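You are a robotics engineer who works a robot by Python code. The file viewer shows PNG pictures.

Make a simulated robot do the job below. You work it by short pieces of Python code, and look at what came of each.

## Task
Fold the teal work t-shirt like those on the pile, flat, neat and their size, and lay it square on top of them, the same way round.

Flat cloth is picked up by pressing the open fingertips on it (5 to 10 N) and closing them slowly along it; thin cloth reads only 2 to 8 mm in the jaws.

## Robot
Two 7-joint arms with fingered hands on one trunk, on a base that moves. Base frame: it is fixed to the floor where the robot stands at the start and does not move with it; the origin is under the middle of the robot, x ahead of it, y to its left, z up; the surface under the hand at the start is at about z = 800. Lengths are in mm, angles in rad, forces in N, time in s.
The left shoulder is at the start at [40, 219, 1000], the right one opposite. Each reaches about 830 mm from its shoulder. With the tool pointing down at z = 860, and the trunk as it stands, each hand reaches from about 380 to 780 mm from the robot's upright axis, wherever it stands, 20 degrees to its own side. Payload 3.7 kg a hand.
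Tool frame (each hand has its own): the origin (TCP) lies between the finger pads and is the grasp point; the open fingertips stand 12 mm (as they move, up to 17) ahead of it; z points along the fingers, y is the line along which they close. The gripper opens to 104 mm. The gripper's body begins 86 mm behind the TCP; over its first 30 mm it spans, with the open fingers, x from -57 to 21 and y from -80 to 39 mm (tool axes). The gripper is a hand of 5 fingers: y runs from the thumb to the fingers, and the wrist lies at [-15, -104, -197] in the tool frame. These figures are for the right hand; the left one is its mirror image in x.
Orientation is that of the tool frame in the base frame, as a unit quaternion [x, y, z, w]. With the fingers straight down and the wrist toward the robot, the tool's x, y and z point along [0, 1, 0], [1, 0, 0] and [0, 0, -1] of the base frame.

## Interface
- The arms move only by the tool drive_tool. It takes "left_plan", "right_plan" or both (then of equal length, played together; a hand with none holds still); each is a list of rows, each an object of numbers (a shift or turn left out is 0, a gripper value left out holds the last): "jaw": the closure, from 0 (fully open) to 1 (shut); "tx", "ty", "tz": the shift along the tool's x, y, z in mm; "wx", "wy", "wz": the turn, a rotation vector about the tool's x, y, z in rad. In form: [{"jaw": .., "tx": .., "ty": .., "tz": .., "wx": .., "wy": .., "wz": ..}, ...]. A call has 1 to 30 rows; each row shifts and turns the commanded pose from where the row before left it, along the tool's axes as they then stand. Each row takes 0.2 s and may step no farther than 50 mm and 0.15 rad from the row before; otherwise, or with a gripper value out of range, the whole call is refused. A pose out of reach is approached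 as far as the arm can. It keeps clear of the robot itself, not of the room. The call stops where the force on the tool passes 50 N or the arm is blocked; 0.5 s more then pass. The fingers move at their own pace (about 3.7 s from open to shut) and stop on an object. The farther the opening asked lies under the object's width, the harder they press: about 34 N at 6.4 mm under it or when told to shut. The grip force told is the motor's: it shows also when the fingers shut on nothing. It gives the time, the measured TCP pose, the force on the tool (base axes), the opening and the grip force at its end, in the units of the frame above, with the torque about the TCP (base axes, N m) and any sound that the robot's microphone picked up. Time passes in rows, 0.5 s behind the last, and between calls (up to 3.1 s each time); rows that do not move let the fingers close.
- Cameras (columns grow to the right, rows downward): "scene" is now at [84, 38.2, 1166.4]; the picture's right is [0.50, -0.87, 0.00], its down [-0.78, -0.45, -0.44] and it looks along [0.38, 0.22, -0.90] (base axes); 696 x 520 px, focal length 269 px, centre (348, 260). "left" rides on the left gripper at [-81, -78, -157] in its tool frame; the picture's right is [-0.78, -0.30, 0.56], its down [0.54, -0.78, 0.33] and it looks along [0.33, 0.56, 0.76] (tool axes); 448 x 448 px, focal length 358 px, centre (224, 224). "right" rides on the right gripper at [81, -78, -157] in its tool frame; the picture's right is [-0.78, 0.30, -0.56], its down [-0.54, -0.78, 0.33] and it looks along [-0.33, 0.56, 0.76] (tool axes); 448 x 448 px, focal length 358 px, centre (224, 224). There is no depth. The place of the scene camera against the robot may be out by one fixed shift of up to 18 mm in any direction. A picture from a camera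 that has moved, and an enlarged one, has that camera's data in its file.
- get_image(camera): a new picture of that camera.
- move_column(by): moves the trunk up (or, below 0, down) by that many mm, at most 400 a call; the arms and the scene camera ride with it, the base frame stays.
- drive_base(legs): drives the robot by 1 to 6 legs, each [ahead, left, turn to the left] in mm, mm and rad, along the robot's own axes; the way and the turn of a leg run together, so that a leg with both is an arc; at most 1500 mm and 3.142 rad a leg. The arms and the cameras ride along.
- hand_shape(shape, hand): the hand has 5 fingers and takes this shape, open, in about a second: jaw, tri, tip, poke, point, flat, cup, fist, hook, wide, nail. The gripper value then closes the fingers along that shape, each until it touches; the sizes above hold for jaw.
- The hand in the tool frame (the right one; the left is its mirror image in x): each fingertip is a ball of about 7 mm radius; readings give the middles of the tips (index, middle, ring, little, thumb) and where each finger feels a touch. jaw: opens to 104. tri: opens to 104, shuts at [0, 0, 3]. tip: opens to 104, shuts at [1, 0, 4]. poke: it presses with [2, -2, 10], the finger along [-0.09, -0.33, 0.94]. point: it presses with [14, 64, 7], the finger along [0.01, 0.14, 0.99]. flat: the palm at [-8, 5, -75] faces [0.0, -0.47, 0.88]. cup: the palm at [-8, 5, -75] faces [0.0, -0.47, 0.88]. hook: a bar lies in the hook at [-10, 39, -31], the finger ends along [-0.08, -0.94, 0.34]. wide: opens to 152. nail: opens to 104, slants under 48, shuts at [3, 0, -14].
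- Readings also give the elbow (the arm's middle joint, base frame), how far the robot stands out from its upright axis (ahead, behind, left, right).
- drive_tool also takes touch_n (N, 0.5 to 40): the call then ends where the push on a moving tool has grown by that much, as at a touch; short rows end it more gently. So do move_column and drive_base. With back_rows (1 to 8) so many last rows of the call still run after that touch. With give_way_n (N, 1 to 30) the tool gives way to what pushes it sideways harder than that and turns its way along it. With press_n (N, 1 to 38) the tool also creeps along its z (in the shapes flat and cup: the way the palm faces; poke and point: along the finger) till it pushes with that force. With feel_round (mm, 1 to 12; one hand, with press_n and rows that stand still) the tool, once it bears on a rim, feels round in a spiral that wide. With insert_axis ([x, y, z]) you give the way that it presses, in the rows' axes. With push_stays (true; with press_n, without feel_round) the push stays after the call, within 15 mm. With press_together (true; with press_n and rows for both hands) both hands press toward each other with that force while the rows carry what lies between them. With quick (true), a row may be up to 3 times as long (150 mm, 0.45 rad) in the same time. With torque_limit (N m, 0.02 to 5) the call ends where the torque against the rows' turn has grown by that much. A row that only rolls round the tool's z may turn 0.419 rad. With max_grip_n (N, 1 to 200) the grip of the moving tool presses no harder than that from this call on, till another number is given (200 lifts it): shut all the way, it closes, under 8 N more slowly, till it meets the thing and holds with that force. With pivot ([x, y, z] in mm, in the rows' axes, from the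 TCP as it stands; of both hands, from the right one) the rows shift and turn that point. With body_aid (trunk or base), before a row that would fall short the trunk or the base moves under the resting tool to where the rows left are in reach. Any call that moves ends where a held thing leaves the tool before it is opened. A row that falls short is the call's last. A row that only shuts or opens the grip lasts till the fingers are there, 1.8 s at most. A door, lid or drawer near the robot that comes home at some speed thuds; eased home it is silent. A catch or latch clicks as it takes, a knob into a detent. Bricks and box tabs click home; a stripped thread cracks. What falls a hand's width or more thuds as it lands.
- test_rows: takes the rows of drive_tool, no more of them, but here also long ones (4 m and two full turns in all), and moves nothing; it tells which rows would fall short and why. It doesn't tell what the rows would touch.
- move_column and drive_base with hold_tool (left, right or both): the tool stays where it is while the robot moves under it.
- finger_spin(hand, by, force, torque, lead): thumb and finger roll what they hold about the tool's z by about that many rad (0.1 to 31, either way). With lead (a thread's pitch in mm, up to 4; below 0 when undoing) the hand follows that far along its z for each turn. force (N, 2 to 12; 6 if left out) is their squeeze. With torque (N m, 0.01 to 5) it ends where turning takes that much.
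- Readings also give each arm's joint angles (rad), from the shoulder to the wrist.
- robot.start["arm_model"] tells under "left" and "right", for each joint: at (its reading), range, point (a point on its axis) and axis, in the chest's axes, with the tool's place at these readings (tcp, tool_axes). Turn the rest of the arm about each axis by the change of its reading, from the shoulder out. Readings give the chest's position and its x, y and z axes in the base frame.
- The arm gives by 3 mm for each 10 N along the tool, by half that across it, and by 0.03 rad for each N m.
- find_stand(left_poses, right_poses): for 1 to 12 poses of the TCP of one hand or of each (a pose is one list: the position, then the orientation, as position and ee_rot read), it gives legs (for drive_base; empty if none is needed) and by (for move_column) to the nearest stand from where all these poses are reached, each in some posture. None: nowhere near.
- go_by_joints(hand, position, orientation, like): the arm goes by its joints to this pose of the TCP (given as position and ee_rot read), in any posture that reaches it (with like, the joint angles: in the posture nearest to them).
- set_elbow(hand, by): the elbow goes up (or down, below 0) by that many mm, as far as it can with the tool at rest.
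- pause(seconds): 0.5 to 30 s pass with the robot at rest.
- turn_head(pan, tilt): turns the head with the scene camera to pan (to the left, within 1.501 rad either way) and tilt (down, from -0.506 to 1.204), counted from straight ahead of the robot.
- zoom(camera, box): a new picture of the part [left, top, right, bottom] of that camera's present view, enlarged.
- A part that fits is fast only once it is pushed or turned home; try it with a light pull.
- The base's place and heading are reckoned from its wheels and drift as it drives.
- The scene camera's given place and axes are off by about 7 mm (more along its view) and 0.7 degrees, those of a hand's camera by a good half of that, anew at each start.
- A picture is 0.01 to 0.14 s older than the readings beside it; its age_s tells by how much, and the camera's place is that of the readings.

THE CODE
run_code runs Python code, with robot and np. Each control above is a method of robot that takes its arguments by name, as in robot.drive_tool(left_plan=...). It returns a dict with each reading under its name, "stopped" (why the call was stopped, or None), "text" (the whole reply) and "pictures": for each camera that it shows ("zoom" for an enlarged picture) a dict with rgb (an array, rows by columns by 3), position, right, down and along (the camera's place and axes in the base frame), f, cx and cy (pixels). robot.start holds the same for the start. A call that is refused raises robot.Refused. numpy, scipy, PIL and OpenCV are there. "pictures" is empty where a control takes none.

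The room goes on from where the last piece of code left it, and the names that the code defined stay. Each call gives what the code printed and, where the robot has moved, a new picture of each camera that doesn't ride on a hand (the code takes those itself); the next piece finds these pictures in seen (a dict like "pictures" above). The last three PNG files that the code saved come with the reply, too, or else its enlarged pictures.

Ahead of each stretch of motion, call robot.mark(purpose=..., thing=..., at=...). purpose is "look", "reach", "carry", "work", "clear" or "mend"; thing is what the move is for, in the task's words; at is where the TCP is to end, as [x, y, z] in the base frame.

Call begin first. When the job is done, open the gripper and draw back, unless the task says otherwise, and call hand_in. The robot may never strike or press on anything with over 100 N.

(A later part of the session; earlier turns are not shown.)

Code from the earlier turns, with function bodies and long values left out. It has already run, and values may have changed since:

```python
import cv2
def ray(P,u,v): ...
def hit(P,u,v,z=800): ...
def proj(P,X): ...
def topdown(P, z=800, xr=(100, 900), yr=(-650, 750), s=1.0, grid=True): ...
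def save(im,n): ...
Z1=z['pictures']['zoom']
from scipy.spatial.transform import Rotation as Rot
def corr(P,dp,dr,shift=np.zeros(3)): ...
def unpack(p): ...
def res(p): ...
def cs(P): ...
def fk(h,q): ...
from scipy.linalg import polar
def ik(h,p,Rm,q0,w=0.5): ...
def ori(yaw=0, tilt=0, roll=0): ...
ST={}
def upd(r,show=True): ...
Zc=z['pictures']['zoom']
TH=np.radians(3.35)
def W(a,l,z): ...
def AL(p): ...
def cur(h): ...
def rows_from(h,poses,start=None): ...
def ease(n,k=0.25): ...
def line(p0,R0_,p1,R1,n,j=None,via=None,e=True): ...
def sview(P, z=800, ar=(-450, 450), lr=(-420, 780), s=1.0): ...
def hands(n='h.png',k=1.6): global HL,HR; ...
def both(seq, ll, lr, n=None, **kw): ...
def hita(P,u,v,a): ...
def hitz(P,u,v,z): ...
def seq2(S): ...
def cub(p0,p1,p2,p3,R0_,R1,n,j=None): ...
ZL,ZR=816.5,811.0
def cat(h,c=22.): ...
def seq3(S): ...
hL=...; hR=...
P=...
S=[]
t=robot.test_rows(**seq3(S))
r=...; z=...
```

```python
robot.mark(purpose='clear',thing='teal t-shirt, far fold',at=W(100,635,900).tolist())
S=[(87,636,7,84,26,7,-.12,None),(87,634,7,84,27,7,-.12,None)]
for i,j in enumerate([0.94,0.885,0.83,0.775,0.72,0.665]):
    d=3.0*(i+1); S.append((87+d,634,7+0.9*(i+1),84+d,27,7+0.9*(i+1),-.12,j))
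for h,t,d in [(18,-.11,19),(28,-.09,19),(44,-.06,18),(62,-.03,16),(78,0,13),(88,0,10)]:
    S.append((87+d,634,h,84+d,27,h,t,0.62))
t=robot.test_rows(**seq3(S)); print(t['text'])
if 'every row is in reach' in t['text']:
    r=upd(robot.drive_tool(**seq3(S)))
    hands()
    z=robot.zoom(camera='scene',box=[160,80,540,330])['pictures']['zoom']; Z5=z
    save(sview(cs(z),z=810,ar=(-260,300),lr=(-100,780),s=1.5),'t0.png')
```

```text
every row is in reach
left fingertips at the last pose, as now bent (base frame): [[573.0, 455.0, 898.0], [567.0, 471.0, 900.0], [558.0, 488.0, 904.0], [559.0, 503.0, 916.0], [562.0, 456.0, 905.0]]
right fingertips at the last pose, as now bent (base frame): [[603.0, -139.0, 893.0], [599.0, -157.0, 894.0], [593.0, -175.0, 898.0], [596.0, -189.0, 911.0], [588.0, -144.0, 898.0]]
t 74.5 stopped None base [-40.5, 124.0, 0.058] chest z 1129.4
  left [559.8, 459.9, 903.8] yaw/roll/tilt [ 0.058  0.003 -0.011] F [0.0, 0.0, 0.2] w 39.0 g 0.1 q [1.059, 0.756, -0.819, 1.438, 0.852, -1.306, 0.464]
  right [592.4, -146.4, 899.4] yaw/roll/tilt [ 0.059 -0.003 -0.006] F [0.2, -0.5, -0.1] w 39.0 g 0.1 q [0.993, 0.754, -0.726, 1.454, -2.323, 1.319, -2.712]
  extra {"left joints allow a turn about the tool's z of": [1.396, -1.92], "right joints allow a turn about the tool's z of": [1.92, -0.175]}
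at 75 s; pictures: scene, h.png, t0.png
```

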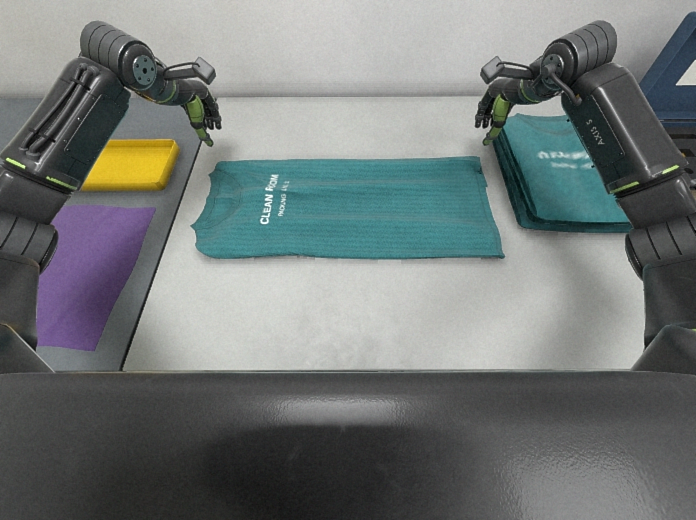

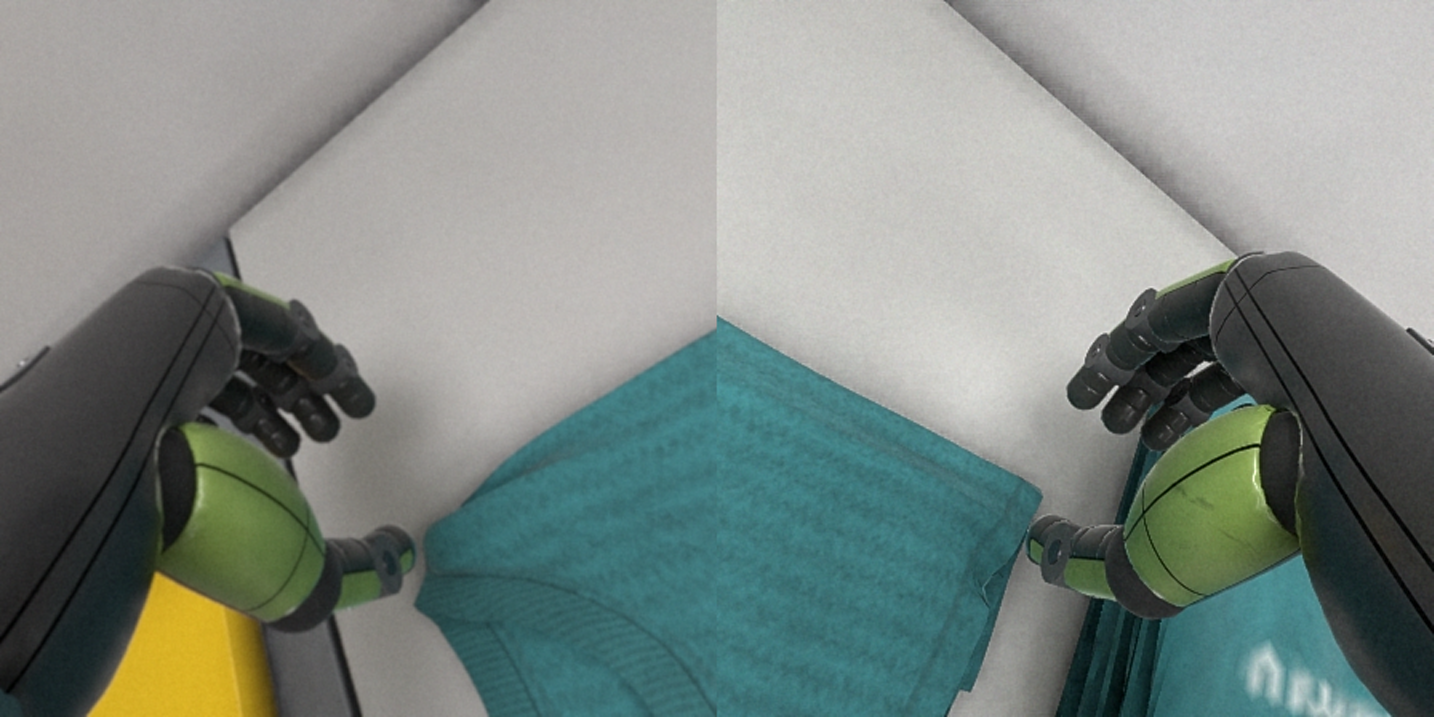

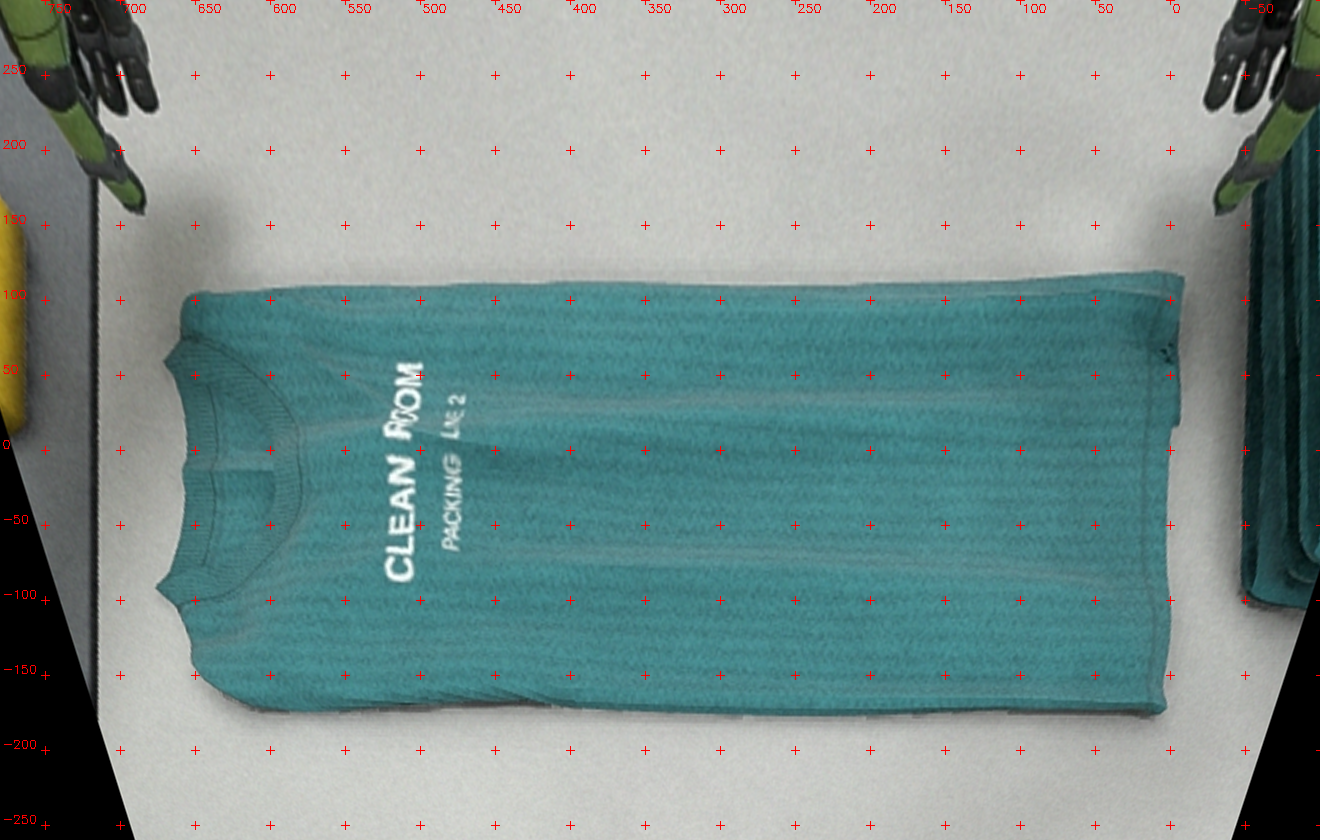

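```python
save(cv2.resize(Zc['rgb'],None,fx=1.5,fy=1.5,interpolation=cv2.INTER_CUBIC),'z0.png')
save(np.hstack([sview(cs(Z1),z=840,ar=(-140,300),lr=(-400,-20),s=2),sview(cs(Zc),z=840,ar=(-140,300),lr=(-400,-20),s=2)]),'t0.png')
```

```text
at 75 s; pictures: z0.png, t0.png
```

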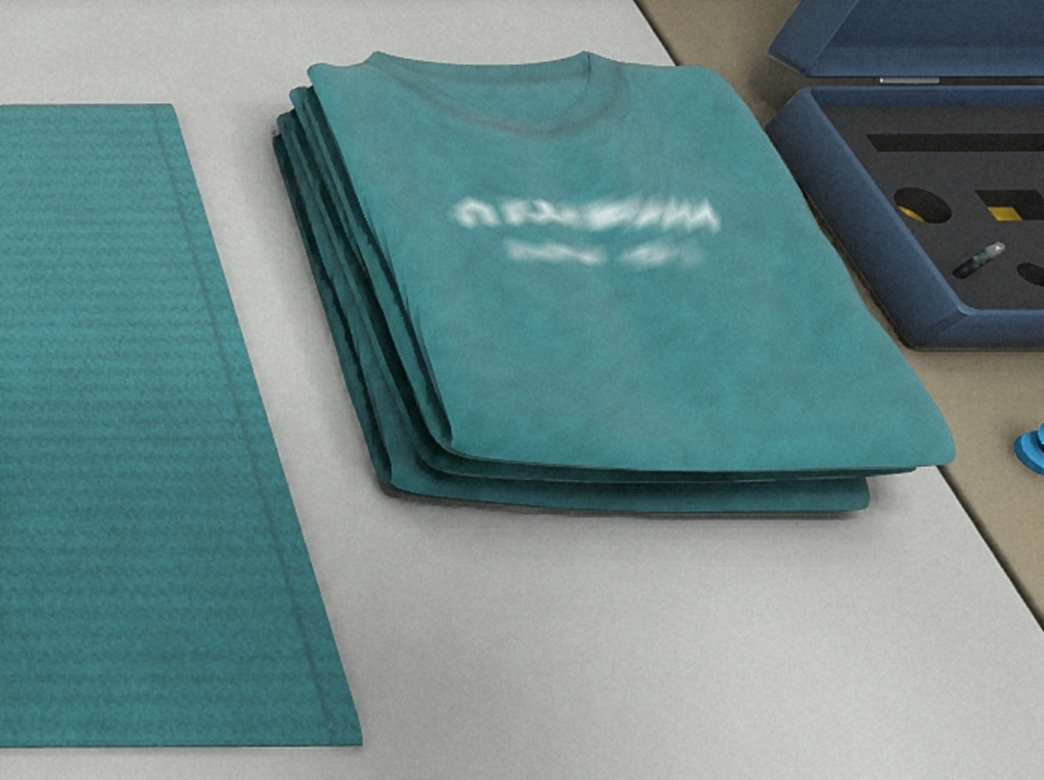

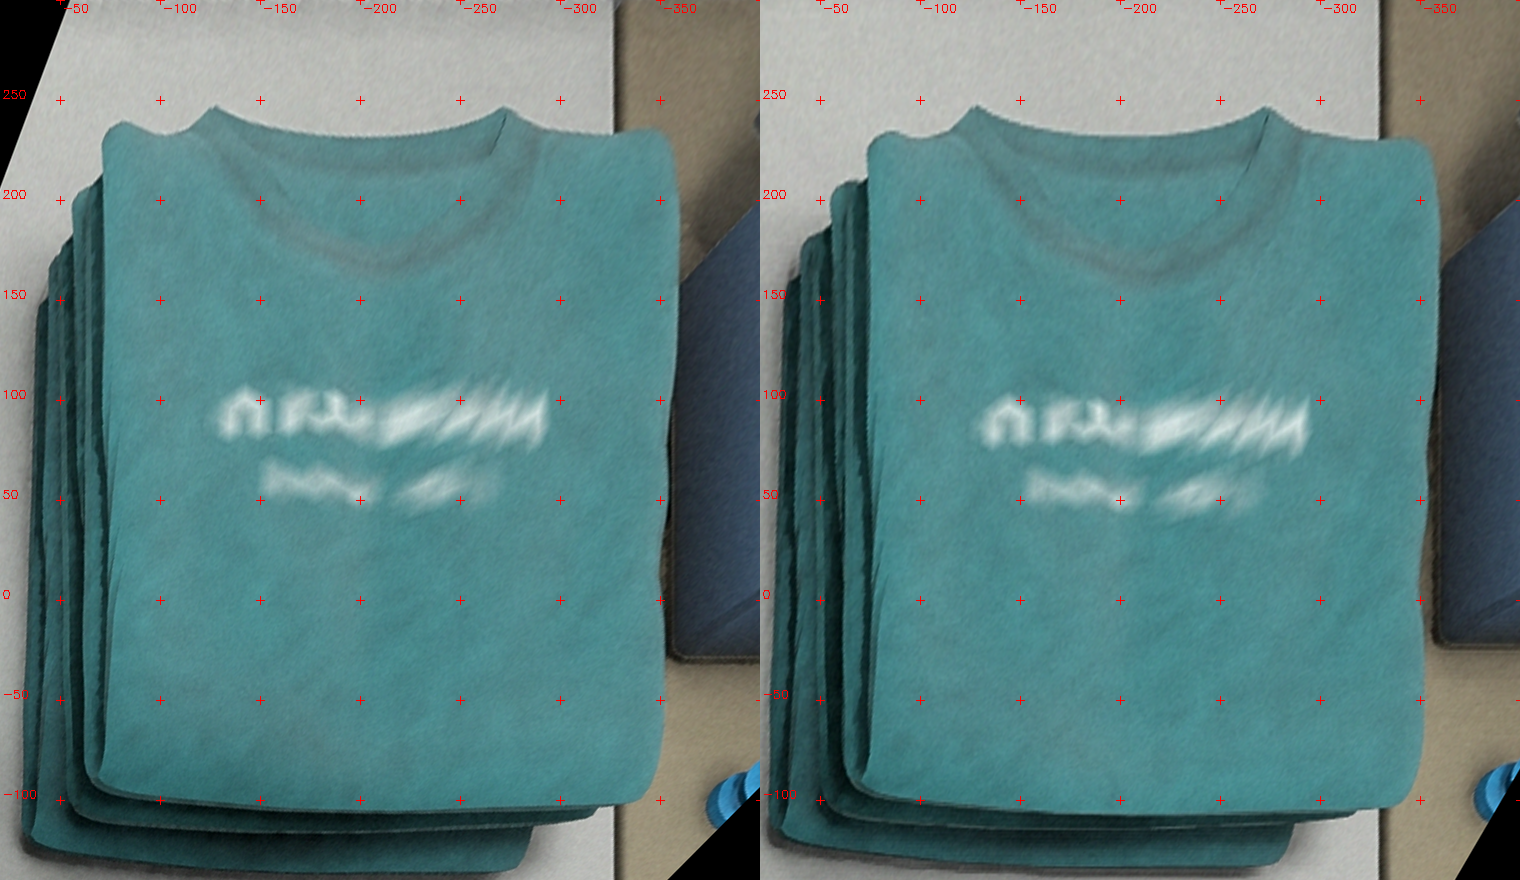

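```python
rng=np.random.default_rng(0)
def toChest(p_al,base):
    # p_al: (a,l,z); base:(a,l,heading rel. table,chest z)
    d=np.array([p_al[0]-base[0],p_al[1]-base[1],p_al[2]-base[3]]); return Rot.from_euler('z',-base[2]).apply(d)
def ikbest(h,p,Rm,q0,iters=6):
    q=np.array(q0,float)
    for _ in range(iters): q,e,m=ik(h,p,Rm,q,w=0.2)
    return q,e,m
qL=np.array(ST['left_joint angles']); qR=np.array(ST['right_joint angles'])
qRf=qR.copy(); qRf[4]+=np.pi; qRf[5]*=-1; qRf[6]+=np.pi
print(qL,qRf, AL(ST['robot x, y, heading'][:2]))
for base in [(-521,333,0,1130),(-500,333,0,1180),(-500,250,0,1180),(-500,400,0,1180),(-530,250,0.3,1180),(-540,150,0.5,1180)]:
    print(base)
    for h,a,q in (('left',-143,qL),('right',76,qRf)):
        out=[]
        for l,z in ((320,815),(338,1000),(338,1175)):
            q,e,m=ikbest(h,toChest((a,l,z),base),ori(np.pi/2-base[2]),q,3); pts=fk(h,q)[2]
            print('  ',h,z,round(e),round(m,2),q.round(2),'elb',pts[3].round(),'wr',pts[5].round())
```

```text
[ 1.059  0.756 -0.819  1.438  0.852 -1.306  0.464] [ 0.993  0.754 -0.726  1.454  0.819 -1.319  0.43 ] [-521.706  333.456]
(-521, 333, 0, 1130)
   left 815 27 0.03 [ 1.44 -0.12 -1.82  1.34  1.48 -1.98  2.97] elb [349. 159. -46.] wr [ 390. -122. -120.]
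   left 1000 0 0.13 [ 2.33 -0.19 -2.16  1.58  2.29 -1.65  2.87] elb [271. 142. 206.] wr [363. -99.  67.]
   left 1175 0 0.03 [ 2.63 -0.18 -2.15  1.28  2.45 -1.97  2.53] elb [201. 144. 265.] wr [363. -99. 242.]
   right 815 0 0.5 [ 1.25  0.1  -1.17  0.62  1.69 -1.25 -1.22] elb [ 344. -233.  -92.] wr [ 612. -117. -118.]
   right 1000 0 0.5 [ 1.59  0.1  -1.27  0.68  1.89 -1.42 -1.  ] elb [ 357. -234.   13.] wr [612. -99.  67.]
   right 1175 15 0.1 [ 1.94 -0.13 -1.09  0.13  1.82 -1.7  -1.11] elb [ 327. -161.  123.] wr [ 592. -105.  237.]
(-500, 333, 0, 1180)
   left 815 32 0.03 [ 1.26 -0.12 -1.79  1.33  1.32 -1.98  2.97] elb [337. 162. -98.] wr [ 373. -119. -172.]
   left 1000 0 0.03 [ 2.29 -0.24 -2.2   1.67  2.28 -1.52  2.97] elb [278. 128. 192.] wr [342. -99.  17.]
   left 1175 0 0.15 [ 2.59 -0.15 -2.11  1.48  2.45 -1.86  2.69] elb [211. 154. 261.] wr [342. -99. 192.]
   right 815 0 0.54 [ 1.13  0.14 -1.14  0.71  1.62 -1.18 -1.21] elb [ 330. -245. -127.] wr [ 591. -117. -168.]
   right 1000 0 0.6 [ 1.47  0.2  -1.26  0.92  1.82 -1.33 -0.91] elb [ 353. -266.  -26.] wr [591. -99.  17.]
   right 1175 0 0.43 [ 1.83  0.06 -1.31  0.58  2.03 -1.57 -0.93] elb [ 345. -221.   88.] wr [591. -99. 192.]
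(-500, 250, 0, 1180)
   left 815 33 0.03 [ 1.24  0.2  -1.74  1.65  1.23 -1.98  2.97] elb [ 337.  262. -104.] wr [ 371.  -23. -168.]
   left 1000 0 0.05 [ 2.37 -0.05 -2.32  1.92  2.2  -1.4   2.95] elb [270. 185. 218.] wr [342. -16.  17.]
   left 1175 0 0.21 [ 2.65  0.08 -2.17  1.73  2.37 -1.8   2.66] elb [200. 226. 275.] wr [342. -16. 192.]
   right 815 0 0.28 [ 1.22 -0.13 -1.3   0.4   1.77 -1.1  -1.26] elb [ 335. -161. -102.] wr [ 591.  -34. -168.]
   right 1000 0 0.36 [ 1.51 -0.04 -1.32  0.68  1.84 -1.27 -0.92] elb [ 356. -189.  -12.] wr [591. -16.  17.]
   right 1175 5 0.1 [ 1.88 -0.27 -1.22  0.14  1.93 -1.58 -1.04] elb [ 323. -117.   99.] wr [585. -19. 191.]
(-500, 400, 0, 1180)
   left 815 20 0.03 [ 1.25 -0.37 -1.82  1.03  1.34 -1.98  2.97] elb [313.  85. -94.] wr [ 362. -193. -173.]
   left 1000 3 0.03 [ 2.18 -0.37 -2.12  1.42  2.27 -1.65  2.97] elb [283.  86. 159.] wr [ 344. -164.   19.]
   left 1175 0 0.04 [ 2.51 -0.33 -2.04  1.21  2.46 -1.97  2.72] elb [221.  98. 233.] wr [ 342. -166.  192.]
   right 815 0 0.68 [ 1.1   0.28 -1.09  0.8   1.63 -1.24 -1.27] elb [ 320. -291. -132.] wr [ 591. -184. -168.]
   right 1000 0 0.64 [ 1.46  0.36 -1.26  1.    1.87 -1.37 -0.98] elb [ 342. -315.  -27.] wr [ 591. -166.   17.]
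   right 1175 0 0.41 [ 1.83  0.24 -1.36  0.71  2.09 -1.6  -0.97] elb [ 341. -277.   86.] wr [ 591. -166.  192.]
(-530, 250, 0.3, 1180)
   left 815 0 0.09 [ 1.42 -0.23 -1.99  1.35  1.36 -1.8   2.91] elb [340. 127. -52.] wr [ 345. -143. -168.]
   left 1000 0 0.18 [ 2.11 -0.22 -2.06  1.55  1.96 -1.66  2.79] elb [306. 132. 151.] wr [ 351. -126.   17.]
   left 1175 0 0.17 [ 2.51 -0.2  -2.04  1.35  2.24 -1.84  2.44] elb [230. 137. 243.] wr [ 351. -126.  192.]
   right 815 0 0.75 [ 1.03  0.35 -0.96  0.88  1.47 -1.15 -1.01] elb [ 307. -312. -146.] wr [ 583. -216. -168.]
   right 1000 0 0.74 [ 1.43  0.43 -1.21  1.04  1.73 -1.27 -0.73] elb [ 334. -336.  -34.] wr [ 588. -199.   17.]
   right 1175 0 0.51 [ 1.82  0.32 -1.34  0.76  1.96 -1.49 -0.74] elb [ 336. -301.   82.] wr [ 588. -199.  192.]
(-540, 150, 0.5, 1180)
   left 815 0 0.23 [ 1.42 -0.18 -1.97  1.34  1.2  -1.75  2.67] elb [344. 144. -55.] wr [ 367. -126. -168.]
   left 1000 0 0.25 [ 2.05 -0.15 -2.03  1.52  1.76 -1.66  2.57] elb [320. 153. 135.] wr [ 375. -110.   17.]
   left 1175 0 0.23 [ 2.44 -0.15 -2.03  1.32  2.06 -1.78  2.22] elb [247. 151. 232.] wr [ 375. -110.  192.]
   right 815 0 0.77 [ 1.01  0.37 -0.87  0.86  1.37 -1.1  -0.88] elb [ 302. -320. -149.] wr [ 585. -245. -168.]
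   right 1000 0 0.77 [ 1.42  0.46 -1.18  1.    1.64 -1.23 -0.61] elb [ 330. -346.  -35.] wr [ 594. -229.   17.]
   right 1175 0 0.56 [ 1.83  0.34 -1.34  0.7   1.89 -1.45 -0.64] elb [ 334. -309.   82.] wr [ 594. -229.  192.]
at 75 s; pictures: none, as the robot has not moved
```

```python
def chk(path,qs,verbose=True):
    qs=dict(qs); worst=9
    for base,c,z,yaw,tilt in path:
        line_=[]
        for h,sg in(('left',1),('right',-1)):
            p=(c[0]-sg*111*np.sin(yaw),c[1]+sg*111*np.cos(yaw),z)
            q,e,m=ikbest(h,toChest(p,base),ori(yaw-base[2],tilt),qs[h],2); qs[h]=q; pts=fk(h,q)[2]
            line_.append(f"{h[0]} e{e:.0f} m{m:.2f} {q.round(2)}")
        if verbose: print(c,z,round(yaw,2),tilt,*line_)
    return qs
q0={'left':np.array([1.42,-0.18,-1.97,1.34,1.2,-1.75,2.67]),'right':np.array([1.01,0.37,-0.87,0.86,1.37,-1.1,-0.88])}
hp=np.pi/2
for cz in (1130,1200):
  for B1 in [(-545,150,0.5,cz),(-555,70,0.65,cz)]:
    print(B1)
    qs=chk([(B1,(-33,320),815,hp,0),(B1,(-33,340),1000,hp,0),(B1,(-33,360),1190,hp,0)],q0)
  B2=(-495,-30,0,cz); print(B2)
  chk([(B1,(-20,330),1230,1.1,0.2),(B1,(0,330),1230,0.65,0.4),(B2,(100,-100),1230,0,0.6),(B2,(250,-208),1200,0,0.8),(B2,(80,-208),1030,0,0.6),(B2,(-98,-208),865,0,0.4)],qs)
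```

```text
(-545, 150, 0.5, 1130)
(-33, 320) 815 1.57 0 l e0 m0.21 [ 1.59 -0.19 -1.99  1.4   1.37 -1.73  2.67] r e0 m0.82 [ 1.12  0.42 -0.97  0.92  1.45 -1.14 -0.8 ]
(-33, 340) 1000 1.57 0 l e0 m0.26 [ 2.17 -0.15 -2.03  1.48  1.86 -1.67  2.47] r e0 m0.71 [ 1.54  0.43 -1.2   0.91  1.7  -1.3  -0.63]
(-33, 360) 1190 1.57 0 l e0 m0.16 [ 2.52 -0.15 -2.08  1.16  2.1  -1.85  2.02] r e10 m0.10 [ 1.96  0.04 -1.06  0.13  1.62 -1.59 -0.85]
(-555, 70, 0.65, 1130)
(-33, 320) 815 1.57 0 l e0 m0.23 [ 1.54 -0.17 -1.94  1.28  1.2  -1.69  2.42] r e0 m0.75 [ 1.14  0.4  -0.92  0.78  1.4  -1.1  -0.78]
(-33, 340) 1000 1.57 0 l e0 m0.27 [ 2.08 -0.13 -1.99  1.35  1.69 -1.66  2.25] r e0 m0.72 [ 1.54  0.4  -1.16  0.76  1.63 -1.29 -0.62]
(-33, 360) 1190 1.57 0 l e0 m0.19 [ 2.4  -0.18 -2.04  0.97  1.94 -1.81  1.8 ] r e21 m0.10 [ 1.94  0.08 -0.79  0.13  1.28 -1.52 -0.79]
(-495, -30, 0, 1130)
(-20, 330) 1230 1.1 0.2 l e0 m0.37 [ 2.4  -0.03 -1.87  1.16  1.6  -1.62  1.49] r e0 m0.69 [ 1.97  0.62 -1.31  1.05  1.59 -1.31  0.03]
(0, 330) 1230 0.65 0.4 l e0 m0.58 [ 2.15  0.18 -1.61  1.33  1.15 -1.35  1.2 ] r e0 m0.72 [ 2.04  0.83 -1.44  1.59  1.17 -1.28  0.79]
(100, -100) 1230 0 0.6 l e0 m0.66 [ 2.1   0.41 -1.59  1.66  0.88 -1.34  1.33] r e0 m0.72 [ 1.99  0.79 -1.45  1.79  0.89 -1.26  1.08]
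(250, -208) 1200 0 0.8 l e0 m0.31 [ 1.8  -0.09 -1.5   0.82  0.43 -0.98  1.25] r e0 m1.16 [ 1.69  0.75 -1.32  1.27  0.67 -0.7   0.82]
(80, -208) 1030 0 0.6 l e0 m0.50 [ 1.74  0.12 -1.74  1.7   0.46 -1.5   1.73] r e0 m0.45 [ 1.33  1.2  -1.27  2.06  0.45 -0.94  1.18]
(-98, -208) 865 0 0.4 l e0 m0.23 [ 1.64 -0.09 -2.06  2.06  0.57 -1.78  2.29] r e0 m0.03 [ 0.76  1.5  -1.34  2.48 -0.07 -0.98  1.6 ]
(-545, 150, 0.5, 1200)
(-33, 320) 815 1.57 0 l e0 m0.22 [ 1.34 -0.18 -1.94  1.28  1.11 -1.76  2.63] r e0 m0.70 [ 1.03  0.33 -0.91  0.74  1.42 -1.06 -0.97]
(-33, 340) 1000 1.57 0 l e0 m0.25 [ 1.98 -0.15 -2.03  1.51  1.7  -1.66  2.58] r e0 m0.77 [ 1.37  0.43 -1.12  0.95  1.59 -1.23 -0.66]
(-33, 360) 1190 1.57 0 l e0 m0.25 [ 2.42 -0.11 -2.05  1.34  2.03 -1.76  2.2 ] r e0 m0.47 [ 1.82  0.22 -1.29  0.5   1.83 -1.47 -0.72]
(-555, 70, 0.65, 1200)
(-33, 320) 815 1.57 0 l e0 m0.23 [ 1.29 -0.17 -1.86  1.15  0.94 -1.7   2.36] r e0 m0.52 [ 1.07  0.3  -0.86  0.56  1.4  -1.01 -0.97]
(-33, 340) 1000 1.57 0 l e0 m0.27 [ 1.89 -0.13 -1.99  1.37  1.53 -1.65  2.34] r e0 m0.76 [ 1.38  0.41 -1.07  0.8   1.52 -1.22 -0.65]
(-33, 360) 1190 1.57 0 l e0 m0.27 [ 2.31 -0.13 -2.02  1.18  1.87 -1.73  1.98] r e4 m0.10 [ 1.84  0.09 -1.01  0.14  1.51 -1.47 -0.83]
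(-495, -30, 0, 1200)
(-20, 330) 1230 1.1 0.2 l e0 m0.41 [ 2.31  0.01 -1.89  1.35  1.51 -1.57  1.67] r e0 m0.78 [ 1.8   0.72 -1.26  1.26  1.5  -1.22  0.12]
(0, 330) 1230 0.65 0.4 l e0 m0.63 [ 2.04  0.23 -1.65  1.49  1.02 -1.34  1.35] r e0 m0.77 [ 1.86  0.9  -1.4   1.74  1.03 -1.24  0.89]
(100, -100) 1230 0 0.6 l e0 m0.65 [ 1.98  0.44 -1.63  1.79  0.72 -1.36  1.46] r e0 m0.59 [ 1.82  0.84 -1.44  1.92  0.72 -1.25  1.18]
(250, -208) 1200 0 0.8 l e0 m0.35 [ 1.66 -0.06 -1.5   0.93  0.25 -1.01  1.36] r e0 m1.17 [ 1.54  0.8  -1.31  1.35  0.48 -0.64  0.99]
(80, -208) 1030 0 0.6 l e0 m0.47 [ 1.41  0.13 -1.6   1.68  0.16 -1.54  1.6 ] r e0 m0.47 [ 1.12  1.18 -1.26  2.04  0.21 -0.87  1.32]
(-98, -208) 865 0 0.4 l e0 m0.38 [ 0.2  -0.02 -1.08  1.93 -0.73 -1.49  0.97] r e0 m0.19 [ 0.5   1.38 -1.29  2.32 -0.33 -0.95  1.71]
at 75 s; pictures: none, as the robot has not moved
```

```python
def leg_to(a,l,hd):
    x,y,th=ST['robot x, y, heading']; T=W(a,l,0)[:2]; dth=TH+hd-th
    D=Rot.from_euler('z',-th-dth/2).apply([T[0]-x,T[1]-y,0])[:2]
    if abs(dth)>1e-4: D=D*(dth/2)/np.sin(dth/2)
    return [float(D[0]),float(D[1]),float(dth)]
robot.mark(purpose='reach',thing='teal t-shirt, both edges at the cross fold',at=W(76,320,860).tolist())
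r=upd(robot.move_column(by=70))
lg=leg_to(-548,150,0.5); print(lg)
r=upd(robot.drive_base(legs=[lg])); print(AL(r['robot x, y, heading'][:2]),r['stands out'])
print(AL(cur('left')[0]),AL(cur('right')[0]))
```

```text
t 75.9 stopped None base [-40.5, 124.0, 0.058] chest z 1200.3
  left [560.0, 459.1, 972.9] yaw/roll/tilt [ 0.057  0.003 -0.011] F [-0.2, 0.1, 0.4] w 39.0 g 0.1 q [1.061, 0.759, -0.827, 1.442, 0.853, -1.299, 0.469]
  right [592.3, -146.2, 968.0] yaw/roll/tilt [ 0.059 -0.001 -0.001] F [0.3, -0.3, -0.1] w 39.0 g 0.0 q [0.983, 0.756, -0.721, 1.464, -2.33, 1.314, -2.709]
[-71.56880135637446, -173.06444004233433, 0.50046852994181]
t 78.2 stopped None base [-53.9, -61.1, 0.557] chest z 1200.5
  left [312.1, 521.5, 974.8] yaw/roll/tilt [ 0.556  0.003 -0.011] F [-0.2, 0.0, 0.3] w 39.0 g 0.1 q [1.063, 0.759, -0.827, 1.442, 0.855, -1.302, 0.469]
  right [630.3, 5.0, 968.9] yaw/roll/tilt [ 0.559 -0.001  0.003] F [-0.1, -0.1, 0.0] w 39.0 g 0.2 q [0.983, 0.756, -0.719, 1.464, -2.33, 1.316, -2.709]
[-545.899  149.455] [680.0, 320.0, 500.0, 500.0]
[-146.48   709.672] [140.994 175.461]
at 78 s; pictures: scene
```

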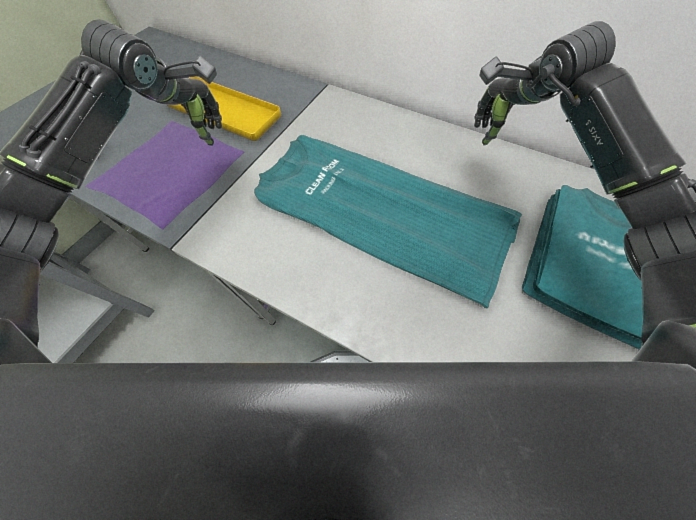

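```python
S6=seen['scene']; Q=cs(S6)
print('cam',AL(Q['position']),Q['position'][2])
print('leg foot',hitz(Q,273,323,0),'neighbour foot',hitz(Q,146,250,0))
for zz in (150,250,350): print('base',zz,hitz(Q,335,352,zz),hitz(Q,311,361,zz))
print('table corner',hitz(Q,171,249,800),hitz(Q,370,361,800))
z=robot.zoom(camera='scene',box=[120,200,400,380])['pictures']['zoom']; save(z['rgb'],'z.png')
z=robot.zoom(camera='scene',box=[240,110,560,350])['pictures']['zoom']; Z6=z
save(sview(cs(z),z=808,ar=(-260,300),lr=(-100,780),s=1.5),'t0.png')
```

```text
cam [-464.92   188.904] 1375.441029813967
leg foot [-352.  691.    0.] neighbour foot [-354. 1597.    0.]
base 150 [-340.  324.  150.] [-421.  396.  150.]
base 250 [-350.  313.  250.] [-424.  379.  250.]
base 350 [-360.  302.  350.] [-428.  363.  350.]
table corner [-387.  726.  800.] [-388.  182.  800.]
at 78 s; pictures: z.png, t0.png
```

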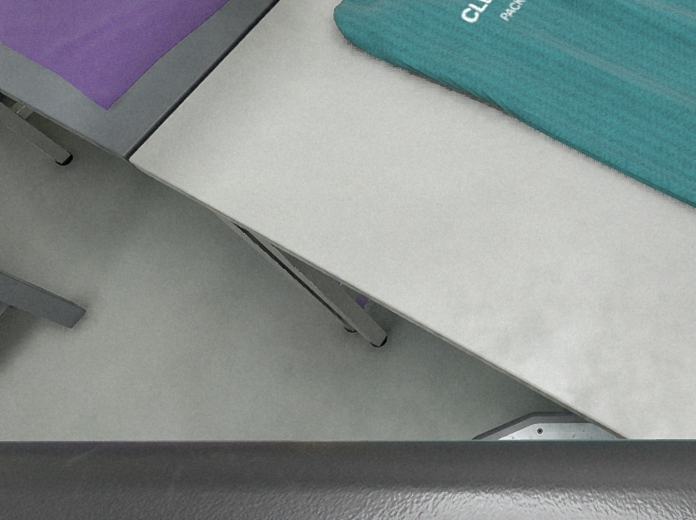

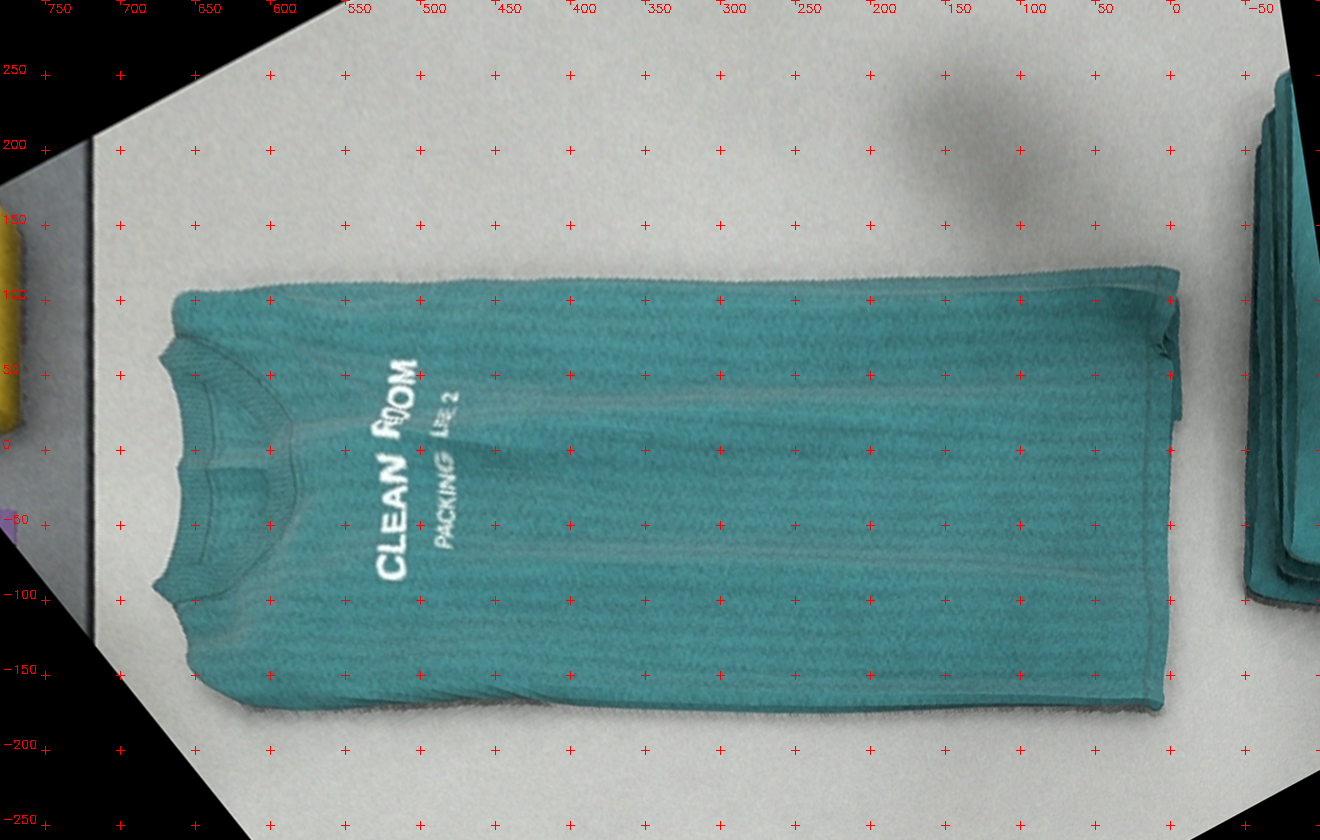

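```python
def chest():
    return np.array(ST['chest position']),np.array(ST['chest axes']).T
def ikw(h,P,Rm,q):
    c,A=chest(); return ikbest(h,A.T@(P-c),polar(A)[0].T@Rm,q,3)
R90=ori(TH+hp)
Tr=W(78,320,900)
qg,e,m=ikw('right',Tr,R90,[1.03,0.33,-0.91,0.74,1.42,-1.06,-0.97]); print(qg,e,m)
qa=np.array(ST['right_joint angles']); c,A=chest()
for s in np.linspace(0,1,11):
    P,R,pts=fk('right',qa+(qg-qa)*s); Pw=c+A@P; print(round(s,1),AL(Pw).round(),Pw[2].round(),(A@R)[:,2].round(2))
```

```text
[ 1.159  0.454 -1.031  0.952  1.502 -1.132 -0.773] 0.00010633801717165786 0.8551089272492665
0.0 [141. 174.] 970.0 [ 0.  0. -1.]
0.1 [101. 272.] 997.0 [-0.27  0.44 -0.85]
0.2 [ 78. 338.] 1063.0 [-0.47  0.76 -0.45]
0.3 [ 89. 366.] 1141.0 [-0.45  0.89  0.1 ]
0.4 [137. 360.] 1197.0 [-0.17  0.81  0.56]
0.5 [204. 334.] 1206.0 [0.29 0.6  0.75]
0.6 [262. 304.] 1162.0 [0.74 0.34 0.58]
0.7 [284. 286.] 1078.0 [0.98 0.13 0.13]
0.8 [254. 286.] 986.0 [ 0.91  0.02 -0.41]
0.9 [179. 300.] 919.0 [ 0.54 -0.01 -0.84]
1.0 [ 78. 320.] 900.0 [-0. -0. -1.]
at 78 s; pictures: none, as the robot has not moved
```

```python
try:
    r=upd(robot.go_by_joints(hand='right',position=Tr.tolist(),orientation=Rot.from_matrix(R90).as_quat().tolist(),like=qg.tolist()))
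    print(AL(cur('right')[0]))
except robot.Refused as e:
    print('refused',e)
```

```text
t 83.7 stopped None base [-53.9, -61.1, 0.557] chest z 1199.4
  left [311.5, 522.6, 974.5] yaw/roll/tilt [ 0.556  0.003 -0.011] F [-0.2, 0.1, 0.4] w 39.0 g 0.0 q [1.065, 0.759, -0.827, 1.443, 0.857, -1.304, 0.471]
  right [558.7, 146.3, 899.9] yaw/roll/tilt [ 1.631  0.    -0.006] F [0.3, -0.1, 0.0] w 39.2 g 0.1 q [1.145, 0.449, -0.986, 0.956, 1.468, -1.157, -0.773]
[ 77.773 320.703]
at 84 s; pictures: scene
```

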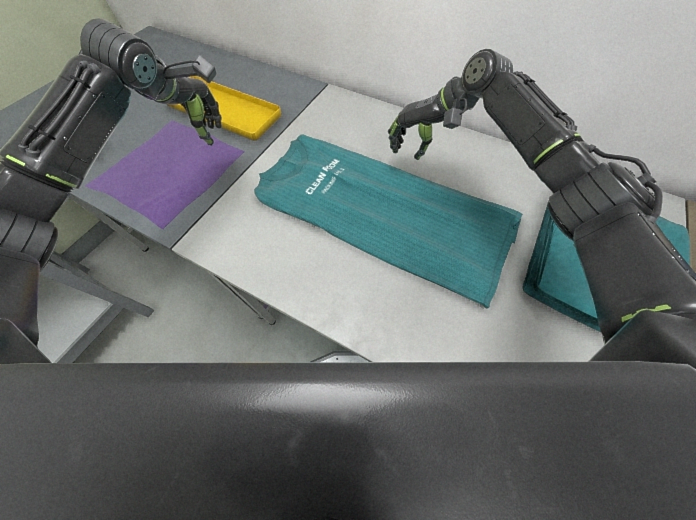

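```python
TOE=0.12
RL90=ori(TH+hp-TOE); RR90=ori(TH+hp+TOE)
pl,Rl=cur('left'); pr,Rr=cur('right')
n=16
lp=rows_from('left',line(pl,Rl,W(-143,320,845),RL90,n,0.57,via=W(-143,380,950)))
rp=rows_from('right',line(pr,Rr,W(78,320,841),RR90,n,0.57))
t=robot.test_rows(left_plan=lp,right_plan=rp); print(t['text'])
if 'every row is in reach' in t['text']:
    r=upd(robot.drive_tool(left_plan=lp,right_plan=rp))
    print(AL(cur('left')[0]),AL(cur('right')[0]))
    hands()
    save(np.hstack([sview(HL,z=812,ar=(-240,160),lr=(240,600),s=2),sview(HR,z=808,ar=(-240,160),lr=(240,600),s=2)]),'t0.png')
```

```text
every row is in reach
left fingertips at the last pose, as now bent (base frame): [[346.0, 159.0, 841.0], [329.0, 159.0, 841.0], [312.0, 161.0, 845.0], [297.0, 164.0, 857.0], [337.0, 105.0, 842.0]]
right fingertips at the last pose, as now bent (base frame): [[548.0, 171.0, 837.0], [565.0, 174.0, 837.0], [582.0, 177.0, 841.0], [596.0, 182.0, 853.0], [564.0, 118.0, 838.0]]
t 87.9 stopped None base [-53.9, -61.1, 0.557] chest z 1201.0
  left [338.4, 132.5, 844.5] yaw/roll/tilt [ 1.509 -0.004  0.002] F [-0.2, 0.1, 0.2] w 44.3 g 0.0 q [1.121, -0.094, -1.581, 1.4, 0.679, -2.014, 2.363]
  right [560.1, 145.8, 840.9] yaw/roll/tilt [1.751 0.003 0.008] F [0.0, 0.0, 0.0] w 43.5 g 0.1 q [1.1, 0.342, -0.956, 0.7, 1.532, -1.143, -1.098]
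  extra {"left joints allow a turn about the tool's z of": [2.094, -0.873], "right joints allow a turn about the tool's z of": [2.269, -0.175]}
[-142.957  319.8  ] [ 79.142 320.122]
at 88 s; pictures: scene, h.png, t0.png
```

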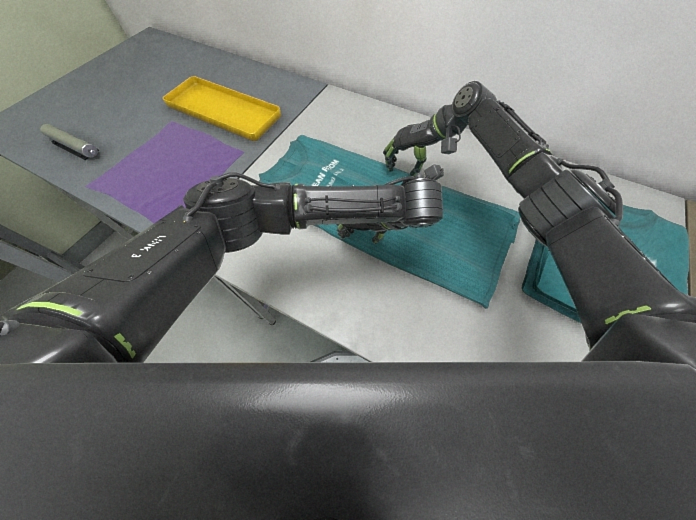

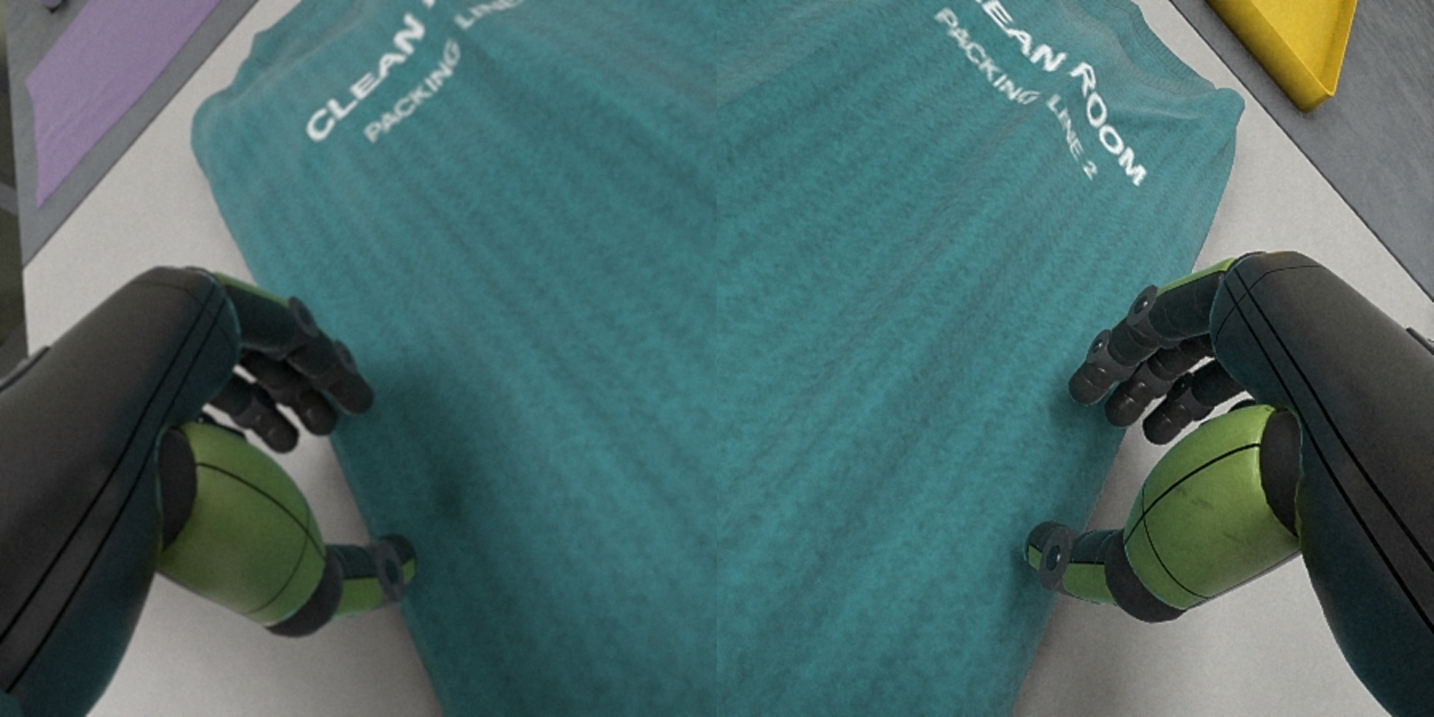

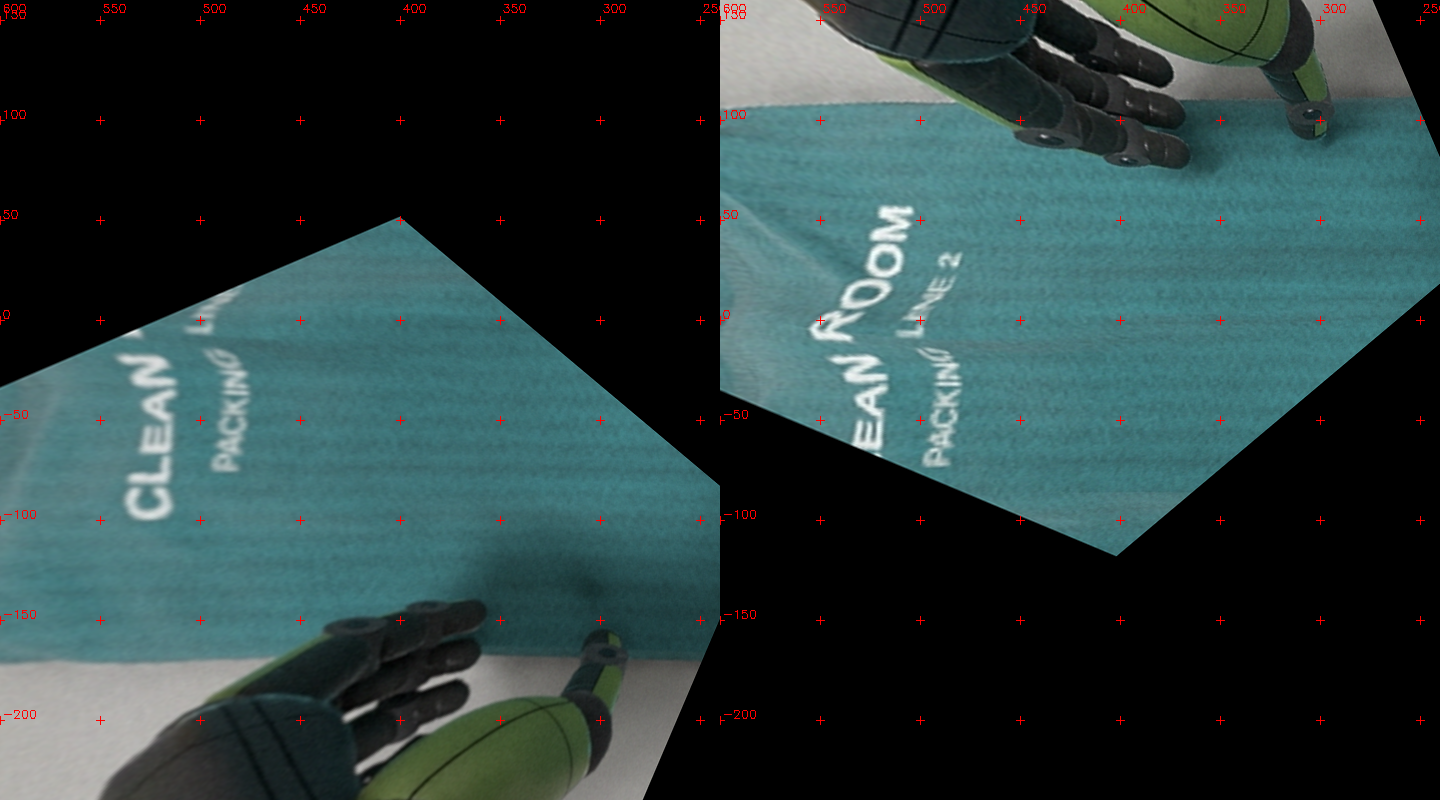

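```python
lp=rows_from('left',line(*cur('left'),W(-135,320,812),RL90,9,e=False))
rp=rows_from('right',line(*cur('right'),W(77,320,808),RR90,9,e=False))
r=upd(robot.drive_tool(left_plan=lp,right_plan=rp,touch_n=2.5))
print(AL(cur('left')[0]),AL(cur('right')[0]))
robot.mark(purpose='work',thing='teal t-shirt, pinch both edges at the cross fold',at=W(77,336,815).tolist())
rows=[{'tz':0.0} for _ in range(5)]
r=upd(robot.drive_tool(left_plan=rows,right_plan=rows,press_n=8))
print(AL(cur('left')[0]),AL(cur('right')[0]),r['left_torque'],r['right_torque'])
if min(r['left_wrist_force'][2],r['right_wrist_force'][2])>4:
    js=np.linspace(0.57,1.0,10)[1:]
    rows=[{'jaw':float(j),'ty':1.8} for j in js]+[{'jaw':1.0}]*3
    r=upd(robot.drive_tool(left_plan=rows,right_plan=rows,press_n=8))
    print(r['left_fingertips'],r['right_fingertips']); print(AL(cur('left')[0]),AL(cur('right')[0]))
hands()
a=robot.zoom(camera='left',box=[160,200,320,360])['pictures']['zoom']['rgb']; b=robot.zoom(camera='right',box=[130,200,290,360])['pictures']['zoom']['rgb']
save(cv2.resize(np.hstack([a,b]),None,fx=1.5,fy=1.5,interpolation=cv2.INTER_CUBIC),'z0.png')
```

```text
t 90.3 stopped stopped in row 9 (left hand): the force on the tool changed by as much as was asked; the commanded pose now lies on the row's line, as far along as the tool got base [-53.9, -61.1, 0.557] chest z 1201.0
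  left [345.9, 132.7, 816.9] yaw/roll/tilt [ 1.509 -0.002  0.004] F [-0.3, -0.1, 1.9] w 45.1 g 0.0 q [1.082, -0.122, -1.607, 1.3, 0.641, -1.943, 2.34]
  right [557.9, 145.8, 812.4] yaw/roll/tilt [1.743 0.002 0.002] F [-0.3, 0.0, 1.1] w 43.8 g 0.0 q [1.073, 0.3, -0.946, 0.616, 1.525, -1.105, -1.159]
  extra {"left joints allow a turn about the tool's z of": [2.094, -0.873], "right joints allow a turn about the tool's z of": [1.92, 0.0], 'stopped in row 9 (left hand)': "the force on the tool changed by as much as was asked; the commanded pose now lies on the row's line, as far along as the tool got"}
[-135.458  319.562] [ 76.945 320.251]
t 92.0 stopped None base [-53.9, -61.1, 0.557] chest z 1201.1
  left [346.0, 132.5, 816.6] yaw/roll/tilt [1.507 0.    0.006] F [-0.4, -0.3, 9.5] w 42.9 g 0.1 q [1.08, -0.127, -1.609, 1.286, 0.637, -1.939, 2.335]
  right [557.8, 145.8, 810.8] yaw/roll/tilt [ 1.743 -0.002  0.002] F [-0.5, -0.8, 7.6] w 45.1 g 0.1 q [1.075, 0.291, -0.942, 0.593, 1.525, -1.101, -1.175]
  extra {'left_mean force': [-0.12, -0.41, 6.69], 'right_mean force': [-0.35, -0.27, 5.86], "left joints allow a turn about the tool's z of": [2.094, -0.873], "right joints allow a turn about the tool's z of": [1.92, 0.0]}
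[-135.37   319.356] [ 76.846 320.257] [0.1, -0.05, -0.02] [0.0, 0.01, 0.03]
t 94.8 stopped None base [-53.9, -61.1, 0.557] chest z 1201.1
  left [347.3, 148.4, 816.4] yaw/roll/tilt [ 1.509 -0.004  0.006] F [0.5, -1.0, 10.3] w 3.5 g 33.9 q [1.086, -0.089, -1.6, 1.304, 0.632, -1.923, 2.316]
  right [557.1, 161.9, 810.9] yaw/roll/tilt [ 1.741 -0.003  0.01 ] F [1.2, -0.2, 8.7] w 6.6 g 33.4 q [1.105, 0.227, -0.934, 0.492, 1.527, -1.091, -1.213]
  extra {'left_mean force': [-0.47, -0.66, 8.66], 'right_mean force': [1.08, -0.76, 8.61], "left joints allow a turn about the tool's z of": [2.094, -1.047], "right joints allow a turn about the tool's z of": [1.92, 0.0]}
[[-9.6, 10.3, 3.6], [13.3, 10.4, 4.3], [27.5, 4.8, -0.5], [42.7, 7.5, -11.8], [2.5, 8.0, -3.4]] [[5.7, 15.3, 4.4], [-11.4, 11.2, 3.6], [-27.8, 6.4, 1.3], [-43.0, 6.8, -11.6], [4.1, 1.2, -2.2]]
[-133.143  335.153] [ 77.088 336.37 ]
at 95 s; pictures: scene, h.png, z0.png
```

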